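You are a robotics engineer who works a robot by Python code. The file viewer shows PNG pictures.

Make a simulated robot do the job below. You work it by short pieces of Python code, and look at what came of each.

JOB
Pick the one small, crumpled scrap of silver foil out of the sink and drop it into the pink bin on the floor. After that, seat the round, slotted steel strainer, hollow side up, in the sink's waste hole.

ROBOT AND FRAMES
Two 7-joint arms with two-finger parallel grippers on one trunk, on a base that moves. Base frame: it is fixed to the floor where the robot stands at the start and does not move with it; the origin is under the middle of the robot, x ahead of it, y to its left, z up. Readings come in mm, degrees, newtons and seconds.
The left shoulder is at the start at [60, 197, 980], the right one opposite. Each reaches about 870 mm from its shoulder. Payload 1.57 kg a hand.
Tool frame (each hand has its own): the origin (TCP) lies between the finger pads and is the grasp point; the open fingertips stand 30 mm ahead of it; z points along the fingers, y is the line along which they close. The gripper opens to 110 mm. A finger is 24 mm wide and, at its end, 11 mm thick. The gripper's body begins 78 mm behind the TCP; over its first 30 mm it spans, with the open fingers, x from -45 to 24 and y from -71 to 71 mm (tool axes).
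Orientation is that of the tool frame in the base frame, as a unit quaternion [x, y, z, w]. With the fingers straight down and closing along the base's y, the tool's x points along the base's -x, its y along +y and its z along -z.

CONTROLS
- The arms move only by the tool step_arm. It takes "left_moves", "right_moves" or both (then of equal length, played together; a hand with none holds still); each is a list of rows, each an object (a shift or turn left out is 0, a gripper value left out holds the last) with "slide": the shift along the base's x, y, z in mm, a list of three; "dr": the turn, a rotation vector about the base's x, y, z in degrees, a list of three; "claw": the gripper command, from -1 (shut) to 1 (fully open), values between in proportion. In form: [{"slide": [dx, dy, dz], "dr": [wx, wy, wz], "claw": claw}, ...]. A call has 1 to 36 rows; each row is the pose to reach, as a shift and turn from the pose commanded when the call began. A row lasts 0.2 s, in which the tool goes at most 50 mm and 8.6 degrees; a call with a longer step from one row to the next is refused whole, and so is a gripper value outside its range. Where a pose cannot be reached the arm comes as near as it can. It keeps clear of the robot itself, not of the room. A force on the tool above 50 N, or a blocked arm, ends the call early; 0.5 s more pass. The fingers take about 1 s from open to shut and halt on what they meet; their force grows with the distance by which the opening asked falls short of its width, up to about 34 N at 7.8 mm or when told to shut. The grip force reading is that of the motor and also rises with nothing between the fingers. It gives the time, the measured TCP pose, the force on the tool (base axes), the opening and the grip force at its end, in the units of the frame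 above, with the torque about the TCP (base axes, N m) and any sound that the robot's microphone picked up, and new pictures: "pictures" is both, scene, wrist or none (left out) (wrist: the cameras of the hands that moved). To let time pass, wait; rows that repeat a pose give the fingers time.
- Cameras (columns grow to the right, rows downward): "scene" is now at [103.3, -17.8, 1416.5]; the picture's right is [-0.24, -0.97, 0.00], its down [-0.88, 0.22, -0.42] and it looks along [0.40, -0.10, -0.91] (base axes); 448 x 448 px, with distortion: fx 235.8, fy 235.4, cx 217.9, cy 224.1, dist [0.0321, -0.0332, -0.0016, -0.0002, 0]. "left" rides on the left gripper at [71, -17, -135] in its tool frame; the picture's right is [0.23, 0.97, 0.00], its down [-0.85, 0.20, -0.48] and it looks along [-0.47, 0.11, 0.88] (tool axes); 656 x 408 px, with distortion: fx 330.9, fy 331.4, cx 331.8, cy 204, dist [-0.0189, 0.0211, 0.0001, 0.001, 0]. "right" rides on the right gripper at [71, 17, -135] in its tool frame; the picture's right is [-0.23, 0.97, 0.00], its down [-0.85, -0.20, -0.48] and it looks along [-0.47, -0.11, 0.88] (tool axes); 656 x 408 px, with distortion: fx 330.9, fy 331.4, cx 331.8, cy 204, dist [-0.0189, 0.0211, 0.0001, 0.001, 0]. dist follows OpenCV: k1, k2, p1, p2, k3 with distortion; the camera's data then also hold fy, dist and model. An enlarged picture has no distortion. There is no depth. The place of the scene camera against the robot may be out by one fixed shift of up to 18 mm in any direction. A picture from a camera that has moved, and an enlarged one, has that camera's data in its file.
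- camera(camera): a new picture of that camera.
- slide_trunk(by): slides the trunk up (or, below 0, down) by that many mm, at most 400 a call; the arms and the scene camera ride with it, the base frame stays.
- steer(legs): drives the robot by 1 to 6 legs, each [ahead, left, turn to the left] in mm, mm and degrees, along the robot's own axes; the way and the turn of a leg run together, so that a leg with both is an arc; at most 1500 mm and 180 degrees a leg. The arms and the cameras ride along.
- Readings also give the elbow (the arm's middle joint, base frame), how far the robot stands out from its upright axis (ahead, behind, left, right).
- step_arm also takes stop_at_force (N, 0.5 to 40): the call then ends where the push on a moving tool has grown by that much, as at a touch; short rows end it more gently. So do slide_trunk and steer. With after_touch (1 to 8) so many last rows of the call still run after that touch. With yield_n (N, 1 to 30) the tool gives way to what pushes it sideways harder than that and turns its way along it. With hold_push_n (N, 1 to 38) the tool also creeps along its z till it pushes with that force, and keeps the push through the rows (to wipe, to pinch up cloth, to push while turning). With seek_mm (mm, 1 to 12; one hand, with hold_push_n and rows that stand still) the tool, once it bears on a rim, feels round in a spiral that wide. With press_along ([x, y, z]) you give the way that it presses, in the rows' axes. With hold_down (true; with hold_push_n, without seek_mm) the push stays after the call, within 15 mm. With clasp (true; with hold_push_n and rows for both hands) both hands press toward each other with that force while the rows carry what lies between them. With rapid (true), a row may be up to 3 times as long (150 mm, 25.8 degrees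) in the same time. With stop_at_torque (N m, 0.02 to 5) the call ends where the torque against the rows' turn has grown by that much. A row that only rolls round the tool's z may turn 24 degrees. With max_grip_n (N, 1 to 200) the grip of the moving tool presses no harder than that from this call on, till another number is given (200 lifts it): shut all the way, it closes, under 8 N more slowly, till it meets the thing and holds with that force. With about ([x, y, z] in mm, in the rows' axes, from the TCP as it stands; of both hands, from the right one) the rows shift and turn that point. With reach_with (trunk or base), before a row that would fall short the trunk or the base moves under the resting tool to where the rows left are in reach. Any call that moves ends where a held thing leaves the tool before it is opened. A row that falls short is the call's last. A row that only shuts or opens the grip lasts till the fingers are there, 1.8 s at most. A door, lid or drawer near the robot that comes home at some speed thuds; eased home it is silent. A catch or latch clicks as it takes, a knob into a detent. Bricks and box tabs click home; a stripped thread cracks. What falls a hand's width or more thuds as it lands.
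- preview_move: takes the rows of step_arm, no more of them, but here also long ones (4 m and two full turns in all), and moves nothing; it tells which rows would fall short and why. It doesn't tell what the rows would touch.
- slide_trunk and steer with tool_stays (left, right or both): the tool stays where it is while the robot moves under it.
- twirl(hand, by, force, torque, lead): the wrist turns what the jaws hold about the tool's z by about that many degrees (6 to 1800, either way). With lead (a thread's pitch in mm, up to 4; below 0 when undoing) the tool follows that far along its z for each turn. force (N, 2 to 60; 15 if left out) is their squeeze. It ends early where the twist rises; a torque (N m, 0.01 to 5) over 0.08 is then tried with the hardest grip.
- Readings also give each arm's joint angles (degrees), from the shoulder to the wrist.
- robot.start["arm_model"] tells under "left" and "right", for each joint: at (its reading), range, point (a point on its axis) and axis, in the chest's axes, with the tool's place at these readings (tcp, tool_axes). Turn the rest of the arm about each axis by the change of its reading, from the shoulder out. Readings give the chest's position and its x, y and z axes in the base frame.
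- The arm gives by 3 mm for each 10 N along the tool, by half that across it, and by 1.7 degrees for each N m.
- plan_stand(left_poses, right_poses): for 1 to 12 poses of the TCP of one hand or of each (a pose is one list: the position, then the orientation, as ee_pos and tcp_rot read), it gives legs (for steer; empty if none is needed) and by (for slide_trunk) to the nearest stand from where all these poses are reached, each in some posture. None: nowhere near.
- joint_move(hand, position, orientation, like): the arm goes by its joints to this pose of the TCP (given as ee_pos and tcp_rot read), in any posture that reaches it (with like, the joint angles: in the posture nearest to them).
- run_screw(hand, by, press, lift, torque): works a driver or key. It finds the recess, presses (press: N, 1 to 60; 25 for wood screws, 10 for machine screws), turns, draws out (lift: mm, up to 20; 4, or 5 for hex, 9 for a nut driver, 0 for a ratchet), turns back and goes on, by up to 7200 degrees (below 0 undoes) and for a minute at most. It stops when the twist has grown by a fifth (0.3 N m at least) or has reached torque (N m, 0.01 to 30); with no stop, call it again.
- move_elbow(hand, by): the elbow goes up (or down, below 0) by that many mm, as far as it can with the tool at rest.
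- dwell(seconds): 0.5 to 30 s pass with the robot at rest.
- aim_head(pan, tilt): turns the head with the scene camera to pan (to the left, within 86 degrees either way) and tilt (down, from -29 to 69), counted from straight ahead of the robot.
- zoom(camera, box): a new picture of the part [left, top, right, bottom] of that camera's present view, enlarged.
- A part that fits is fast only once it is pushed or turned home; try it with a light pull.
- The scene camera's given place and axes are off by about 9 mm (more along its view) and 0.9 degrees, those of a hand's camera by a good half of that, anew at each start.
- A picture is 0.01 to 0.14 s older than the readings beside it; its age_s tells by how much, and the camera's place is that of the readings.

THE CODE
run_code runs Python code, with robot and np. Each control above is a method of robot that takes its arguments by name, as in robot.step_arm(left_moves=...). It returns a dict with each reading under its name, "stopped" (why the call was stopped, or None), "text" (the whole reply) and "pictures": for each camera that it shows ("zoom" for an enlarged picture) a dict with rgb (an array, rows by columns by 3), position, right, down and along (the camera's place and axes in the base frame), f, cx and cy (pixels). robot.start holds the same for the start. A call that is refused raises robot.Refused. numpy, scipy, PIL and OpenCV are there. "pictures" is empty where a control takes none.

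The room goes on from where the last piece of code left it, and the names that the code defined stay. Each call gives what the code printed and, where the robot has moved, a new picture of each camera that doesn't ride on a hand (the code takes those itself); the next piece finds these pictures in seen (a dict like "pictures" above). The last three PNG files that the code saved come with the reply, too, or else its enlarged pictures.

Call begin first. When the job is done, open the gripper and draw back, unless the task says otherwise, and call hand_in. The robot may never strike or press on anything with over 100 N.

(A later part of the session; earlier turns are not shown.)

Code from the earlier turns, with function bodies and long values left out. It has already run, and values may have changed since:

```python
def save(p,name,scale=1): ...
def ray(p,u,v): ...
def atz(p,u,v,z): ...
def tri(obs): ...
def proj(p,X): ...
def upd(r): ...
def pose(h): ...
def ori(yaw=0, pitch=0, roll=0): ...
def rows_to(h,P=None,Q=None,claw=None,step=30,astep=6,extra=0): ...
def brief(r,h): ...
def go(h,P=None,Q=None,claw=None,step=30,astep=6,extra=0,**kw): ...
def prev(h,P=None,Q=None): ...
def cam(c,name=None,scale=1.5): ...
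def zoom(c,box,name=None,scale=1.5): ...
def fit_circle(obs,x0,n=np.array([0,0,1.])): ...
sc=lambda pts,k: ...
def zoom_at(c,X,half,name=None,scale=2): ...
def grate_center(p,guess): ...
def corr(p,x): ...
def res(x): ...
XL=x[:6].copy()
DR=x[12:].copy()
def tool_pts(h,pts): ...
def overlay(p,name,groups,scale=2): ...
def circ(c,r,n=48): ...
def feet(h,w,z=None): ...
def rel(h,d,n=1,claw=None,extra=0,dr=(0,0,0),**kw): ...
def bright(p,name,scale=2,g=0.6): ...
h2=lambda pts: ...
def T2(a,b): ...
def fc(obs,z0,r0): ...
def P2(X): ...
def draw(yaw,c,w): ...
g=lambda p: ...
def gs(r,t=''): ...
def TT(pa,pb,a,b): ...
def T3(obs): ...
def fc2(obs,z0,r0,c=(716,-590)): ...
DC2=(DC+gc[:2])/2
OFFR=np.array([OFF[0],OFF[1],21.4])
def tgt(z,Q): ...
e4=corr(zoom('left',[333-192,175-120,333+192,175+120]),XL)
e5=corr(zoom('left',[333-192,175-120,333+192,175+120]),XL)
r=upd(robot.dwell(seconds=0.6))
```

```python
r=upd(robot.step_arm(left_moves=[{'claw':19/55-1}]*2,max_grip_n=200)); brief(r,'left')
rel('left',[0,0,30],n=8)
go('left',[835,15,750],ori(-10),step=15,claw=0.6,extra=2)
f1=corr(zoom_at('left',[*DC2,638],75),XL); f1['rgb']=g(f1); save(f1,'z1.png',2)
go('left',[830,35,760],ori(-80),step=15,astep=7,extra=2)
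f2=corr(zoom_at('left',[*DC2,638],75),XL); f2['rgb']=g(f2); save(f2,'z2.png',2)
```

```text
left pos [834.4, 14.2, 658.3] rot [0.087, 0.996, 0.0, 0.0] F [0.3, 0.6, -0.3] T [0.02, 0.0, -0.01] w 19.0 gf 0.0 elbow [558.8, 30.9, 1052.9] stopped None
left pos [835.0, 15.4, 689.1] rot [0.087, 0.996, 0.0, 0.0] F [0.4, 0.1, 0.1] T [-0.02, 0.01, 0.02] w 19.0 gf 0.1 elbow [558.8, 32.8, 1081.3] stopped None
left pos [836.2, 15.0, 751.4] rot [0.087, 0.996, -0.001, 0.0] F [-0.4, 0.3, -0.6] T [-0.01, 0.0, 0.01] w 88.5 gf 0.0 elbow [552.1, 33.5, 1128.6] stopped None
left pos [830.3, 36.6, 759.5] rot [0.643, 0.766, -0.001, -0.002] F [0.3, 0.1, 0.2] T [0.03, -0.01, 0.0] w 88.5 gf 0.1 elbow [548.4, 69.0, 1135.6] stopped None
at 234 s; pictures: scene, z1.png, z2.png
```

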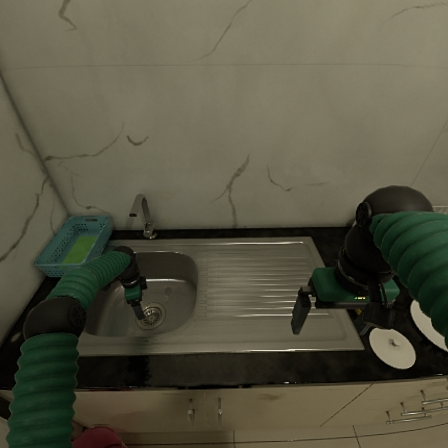

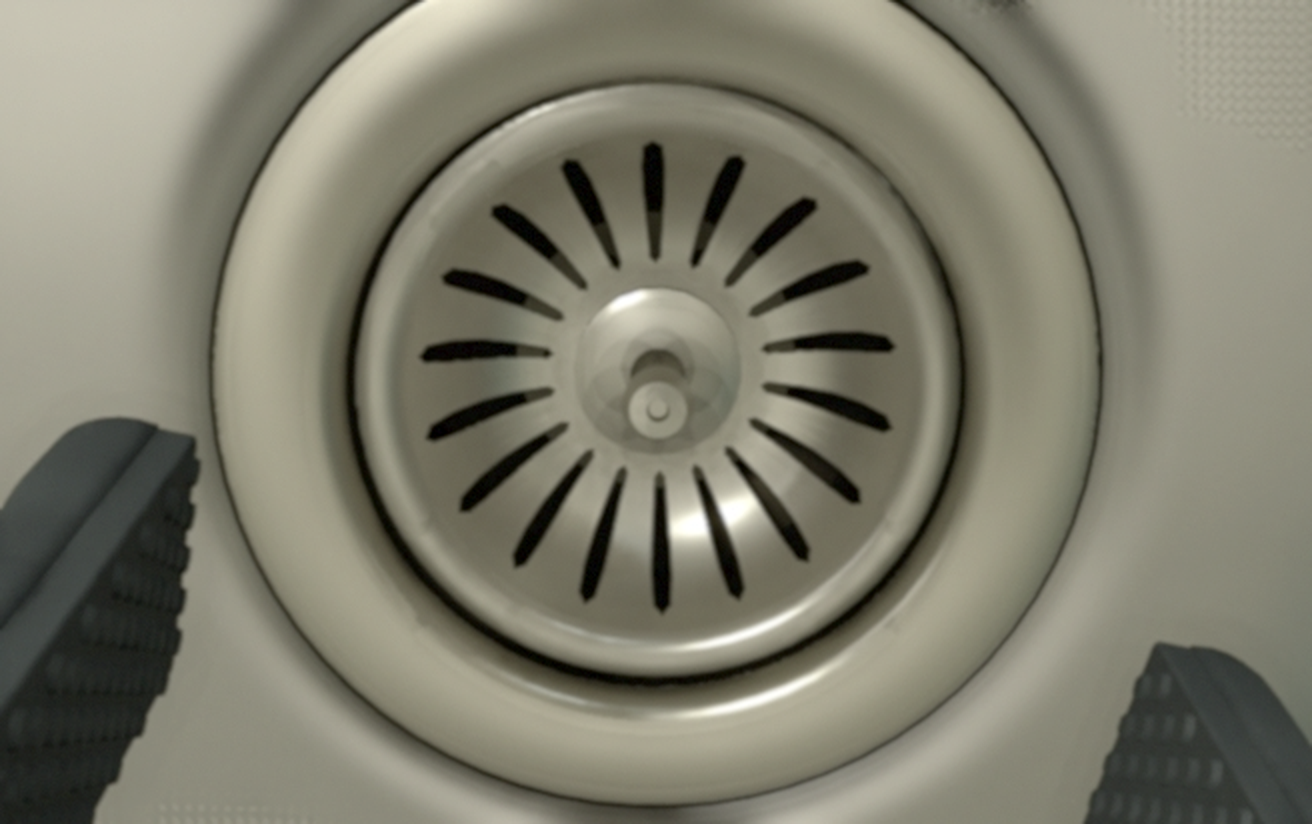

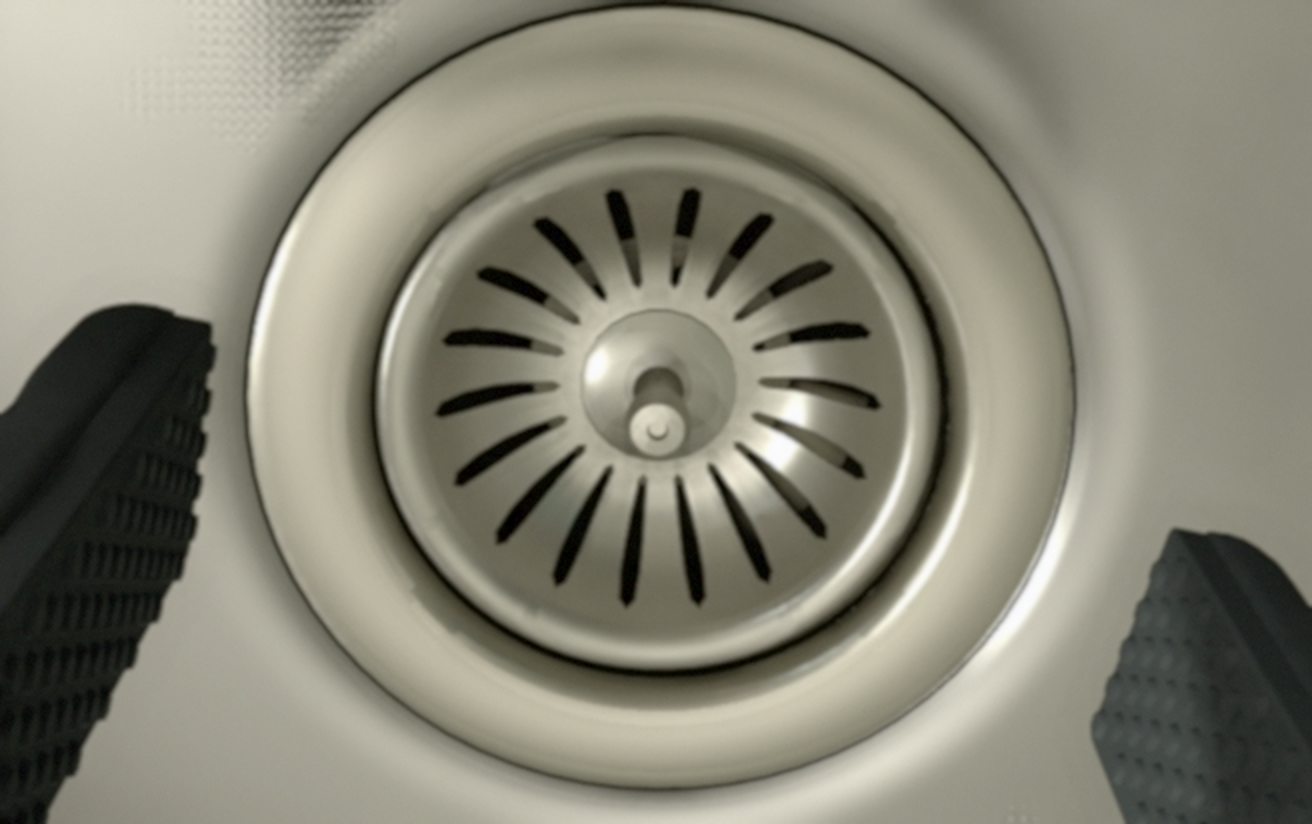

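```python
t_,e=T3([(f1,(658,409)),(f2,(658,431))]); print('post top',t_,e)
print('post foot',T3([(f1,(657,375)),(f2,(659,391))]))
print('slot ring',fc2([(f1,[(653,142),(894,344),(661,614),(420,356),(493,208),(860,502)]),(f2,[(693,188),(881,405),(626,607),(436,413),(535,222),(826,538)])],634,33,c=DC2))
print('flange',fc2([(f1,[(211,370),(1102,370),(655,805)]),(f2,[(660,3),(246,395),(1076,395),(660,789)])],648,58,c=DC2))
go('left',[800,15,950],ori(-10),step=20,astep=7,claw=1)
go('left',[560,40,1090],ori(-7),step=28)
r=upd(robot.dwell(seconds=2))
Sf=cam('scene','s1.png',2)
zoom_at('scene',[836,15,640],45,'z1.png')
go('left',[470,190,1080],ori(-7),step=25)
Lf=corr(cam('left'),XL); zf=zoom_at('left',[460,277,10],55,'z2.png')
```

```text
post top [835.4   15.1  645.82] [0.6, 0.6]
post foot (array([835.5 ,  15.  , 629.04]), [0.5, 0.5])
slot ring (array([835.58,  14.98, 637.64,  32.43]), np.float64(0.7))
flange (array([836.07,  15.01, 648.81,  57.67]), np.float64(0.5))
left pos [799.3, 15.1, 949.5] rot [0.088, 0.996, 0.003, -0.001] F [-1.2, -0.5, 0.7] T [-0.02, -0.01, 0.02] w 110.1 gf 0.2 elbow [491.6, 34.4, 1257.5] stopped None
left pos [560.0, 34.8, 1087.7] rot [0.059, 0.998, -0.002, 0.002] F [-0.3, 0.7, 0.0] T [0.0, 0.01, 0.0] w 110.1 gf 0.0 elbow [248.2, 24.1, 1374.4] stopped None
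left pos [468.8, 193.3, 1080.6] rot [0.061, 0.998, -0.002, 0.002] F [0.1, 0.9, 0.5] T [-0.03, 0.0, 0.03] w 110.1 gf 0.0 elbow [210.3, 26.9, 1371.1] stopped None
at 243 s; pictures: scene, s1.png, z1.png, z2.png
```

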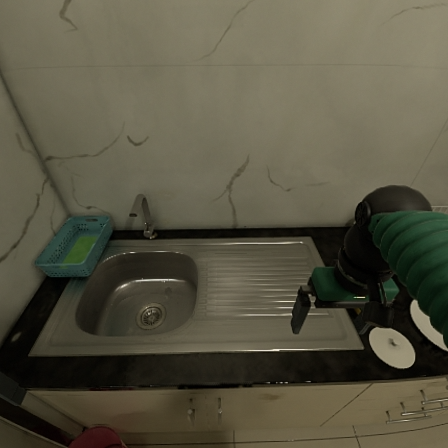

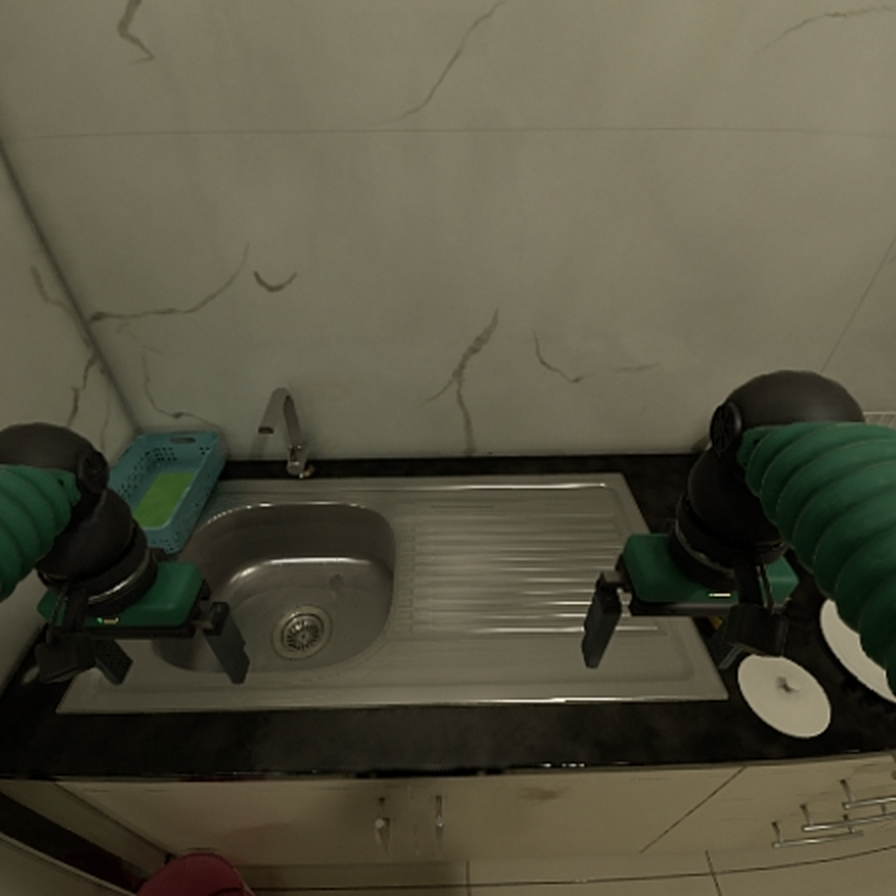

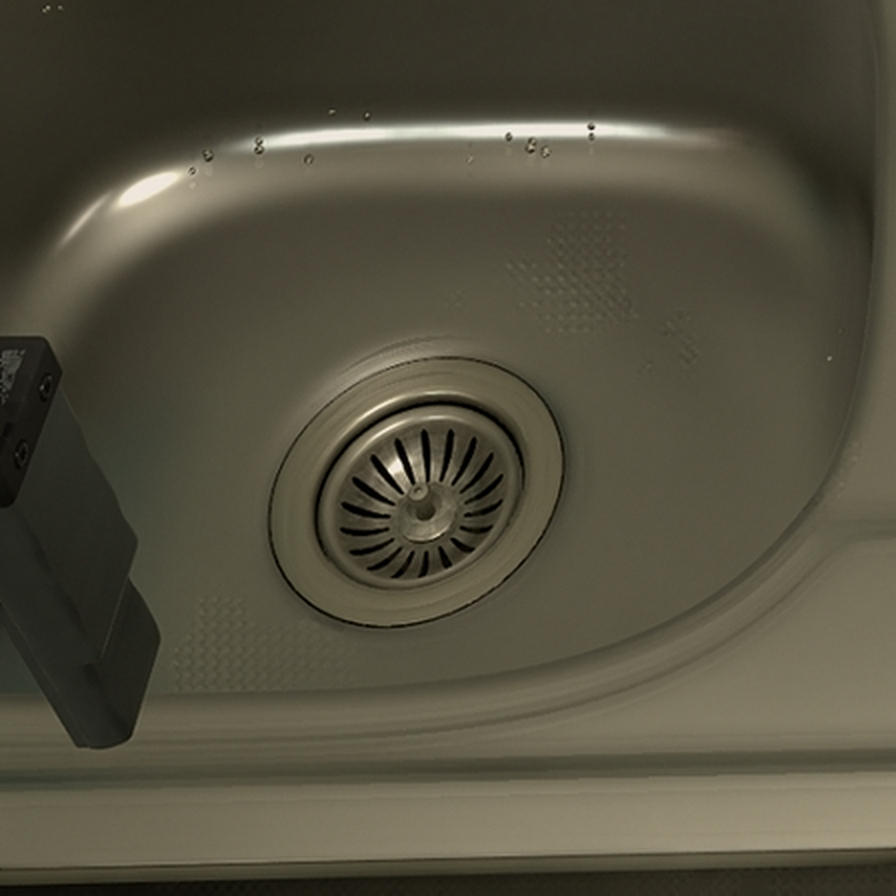

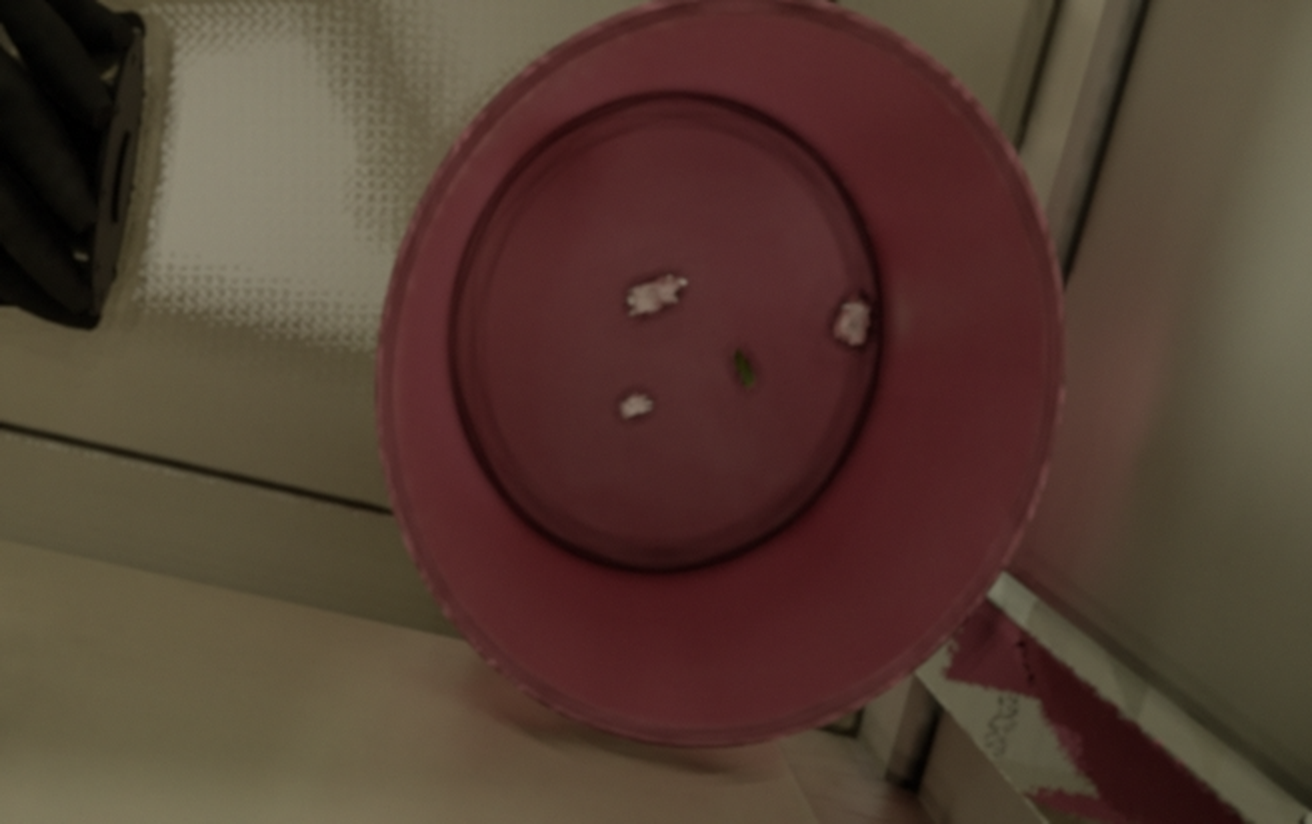

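Request:
hand_in()

```text
Handed in.
```

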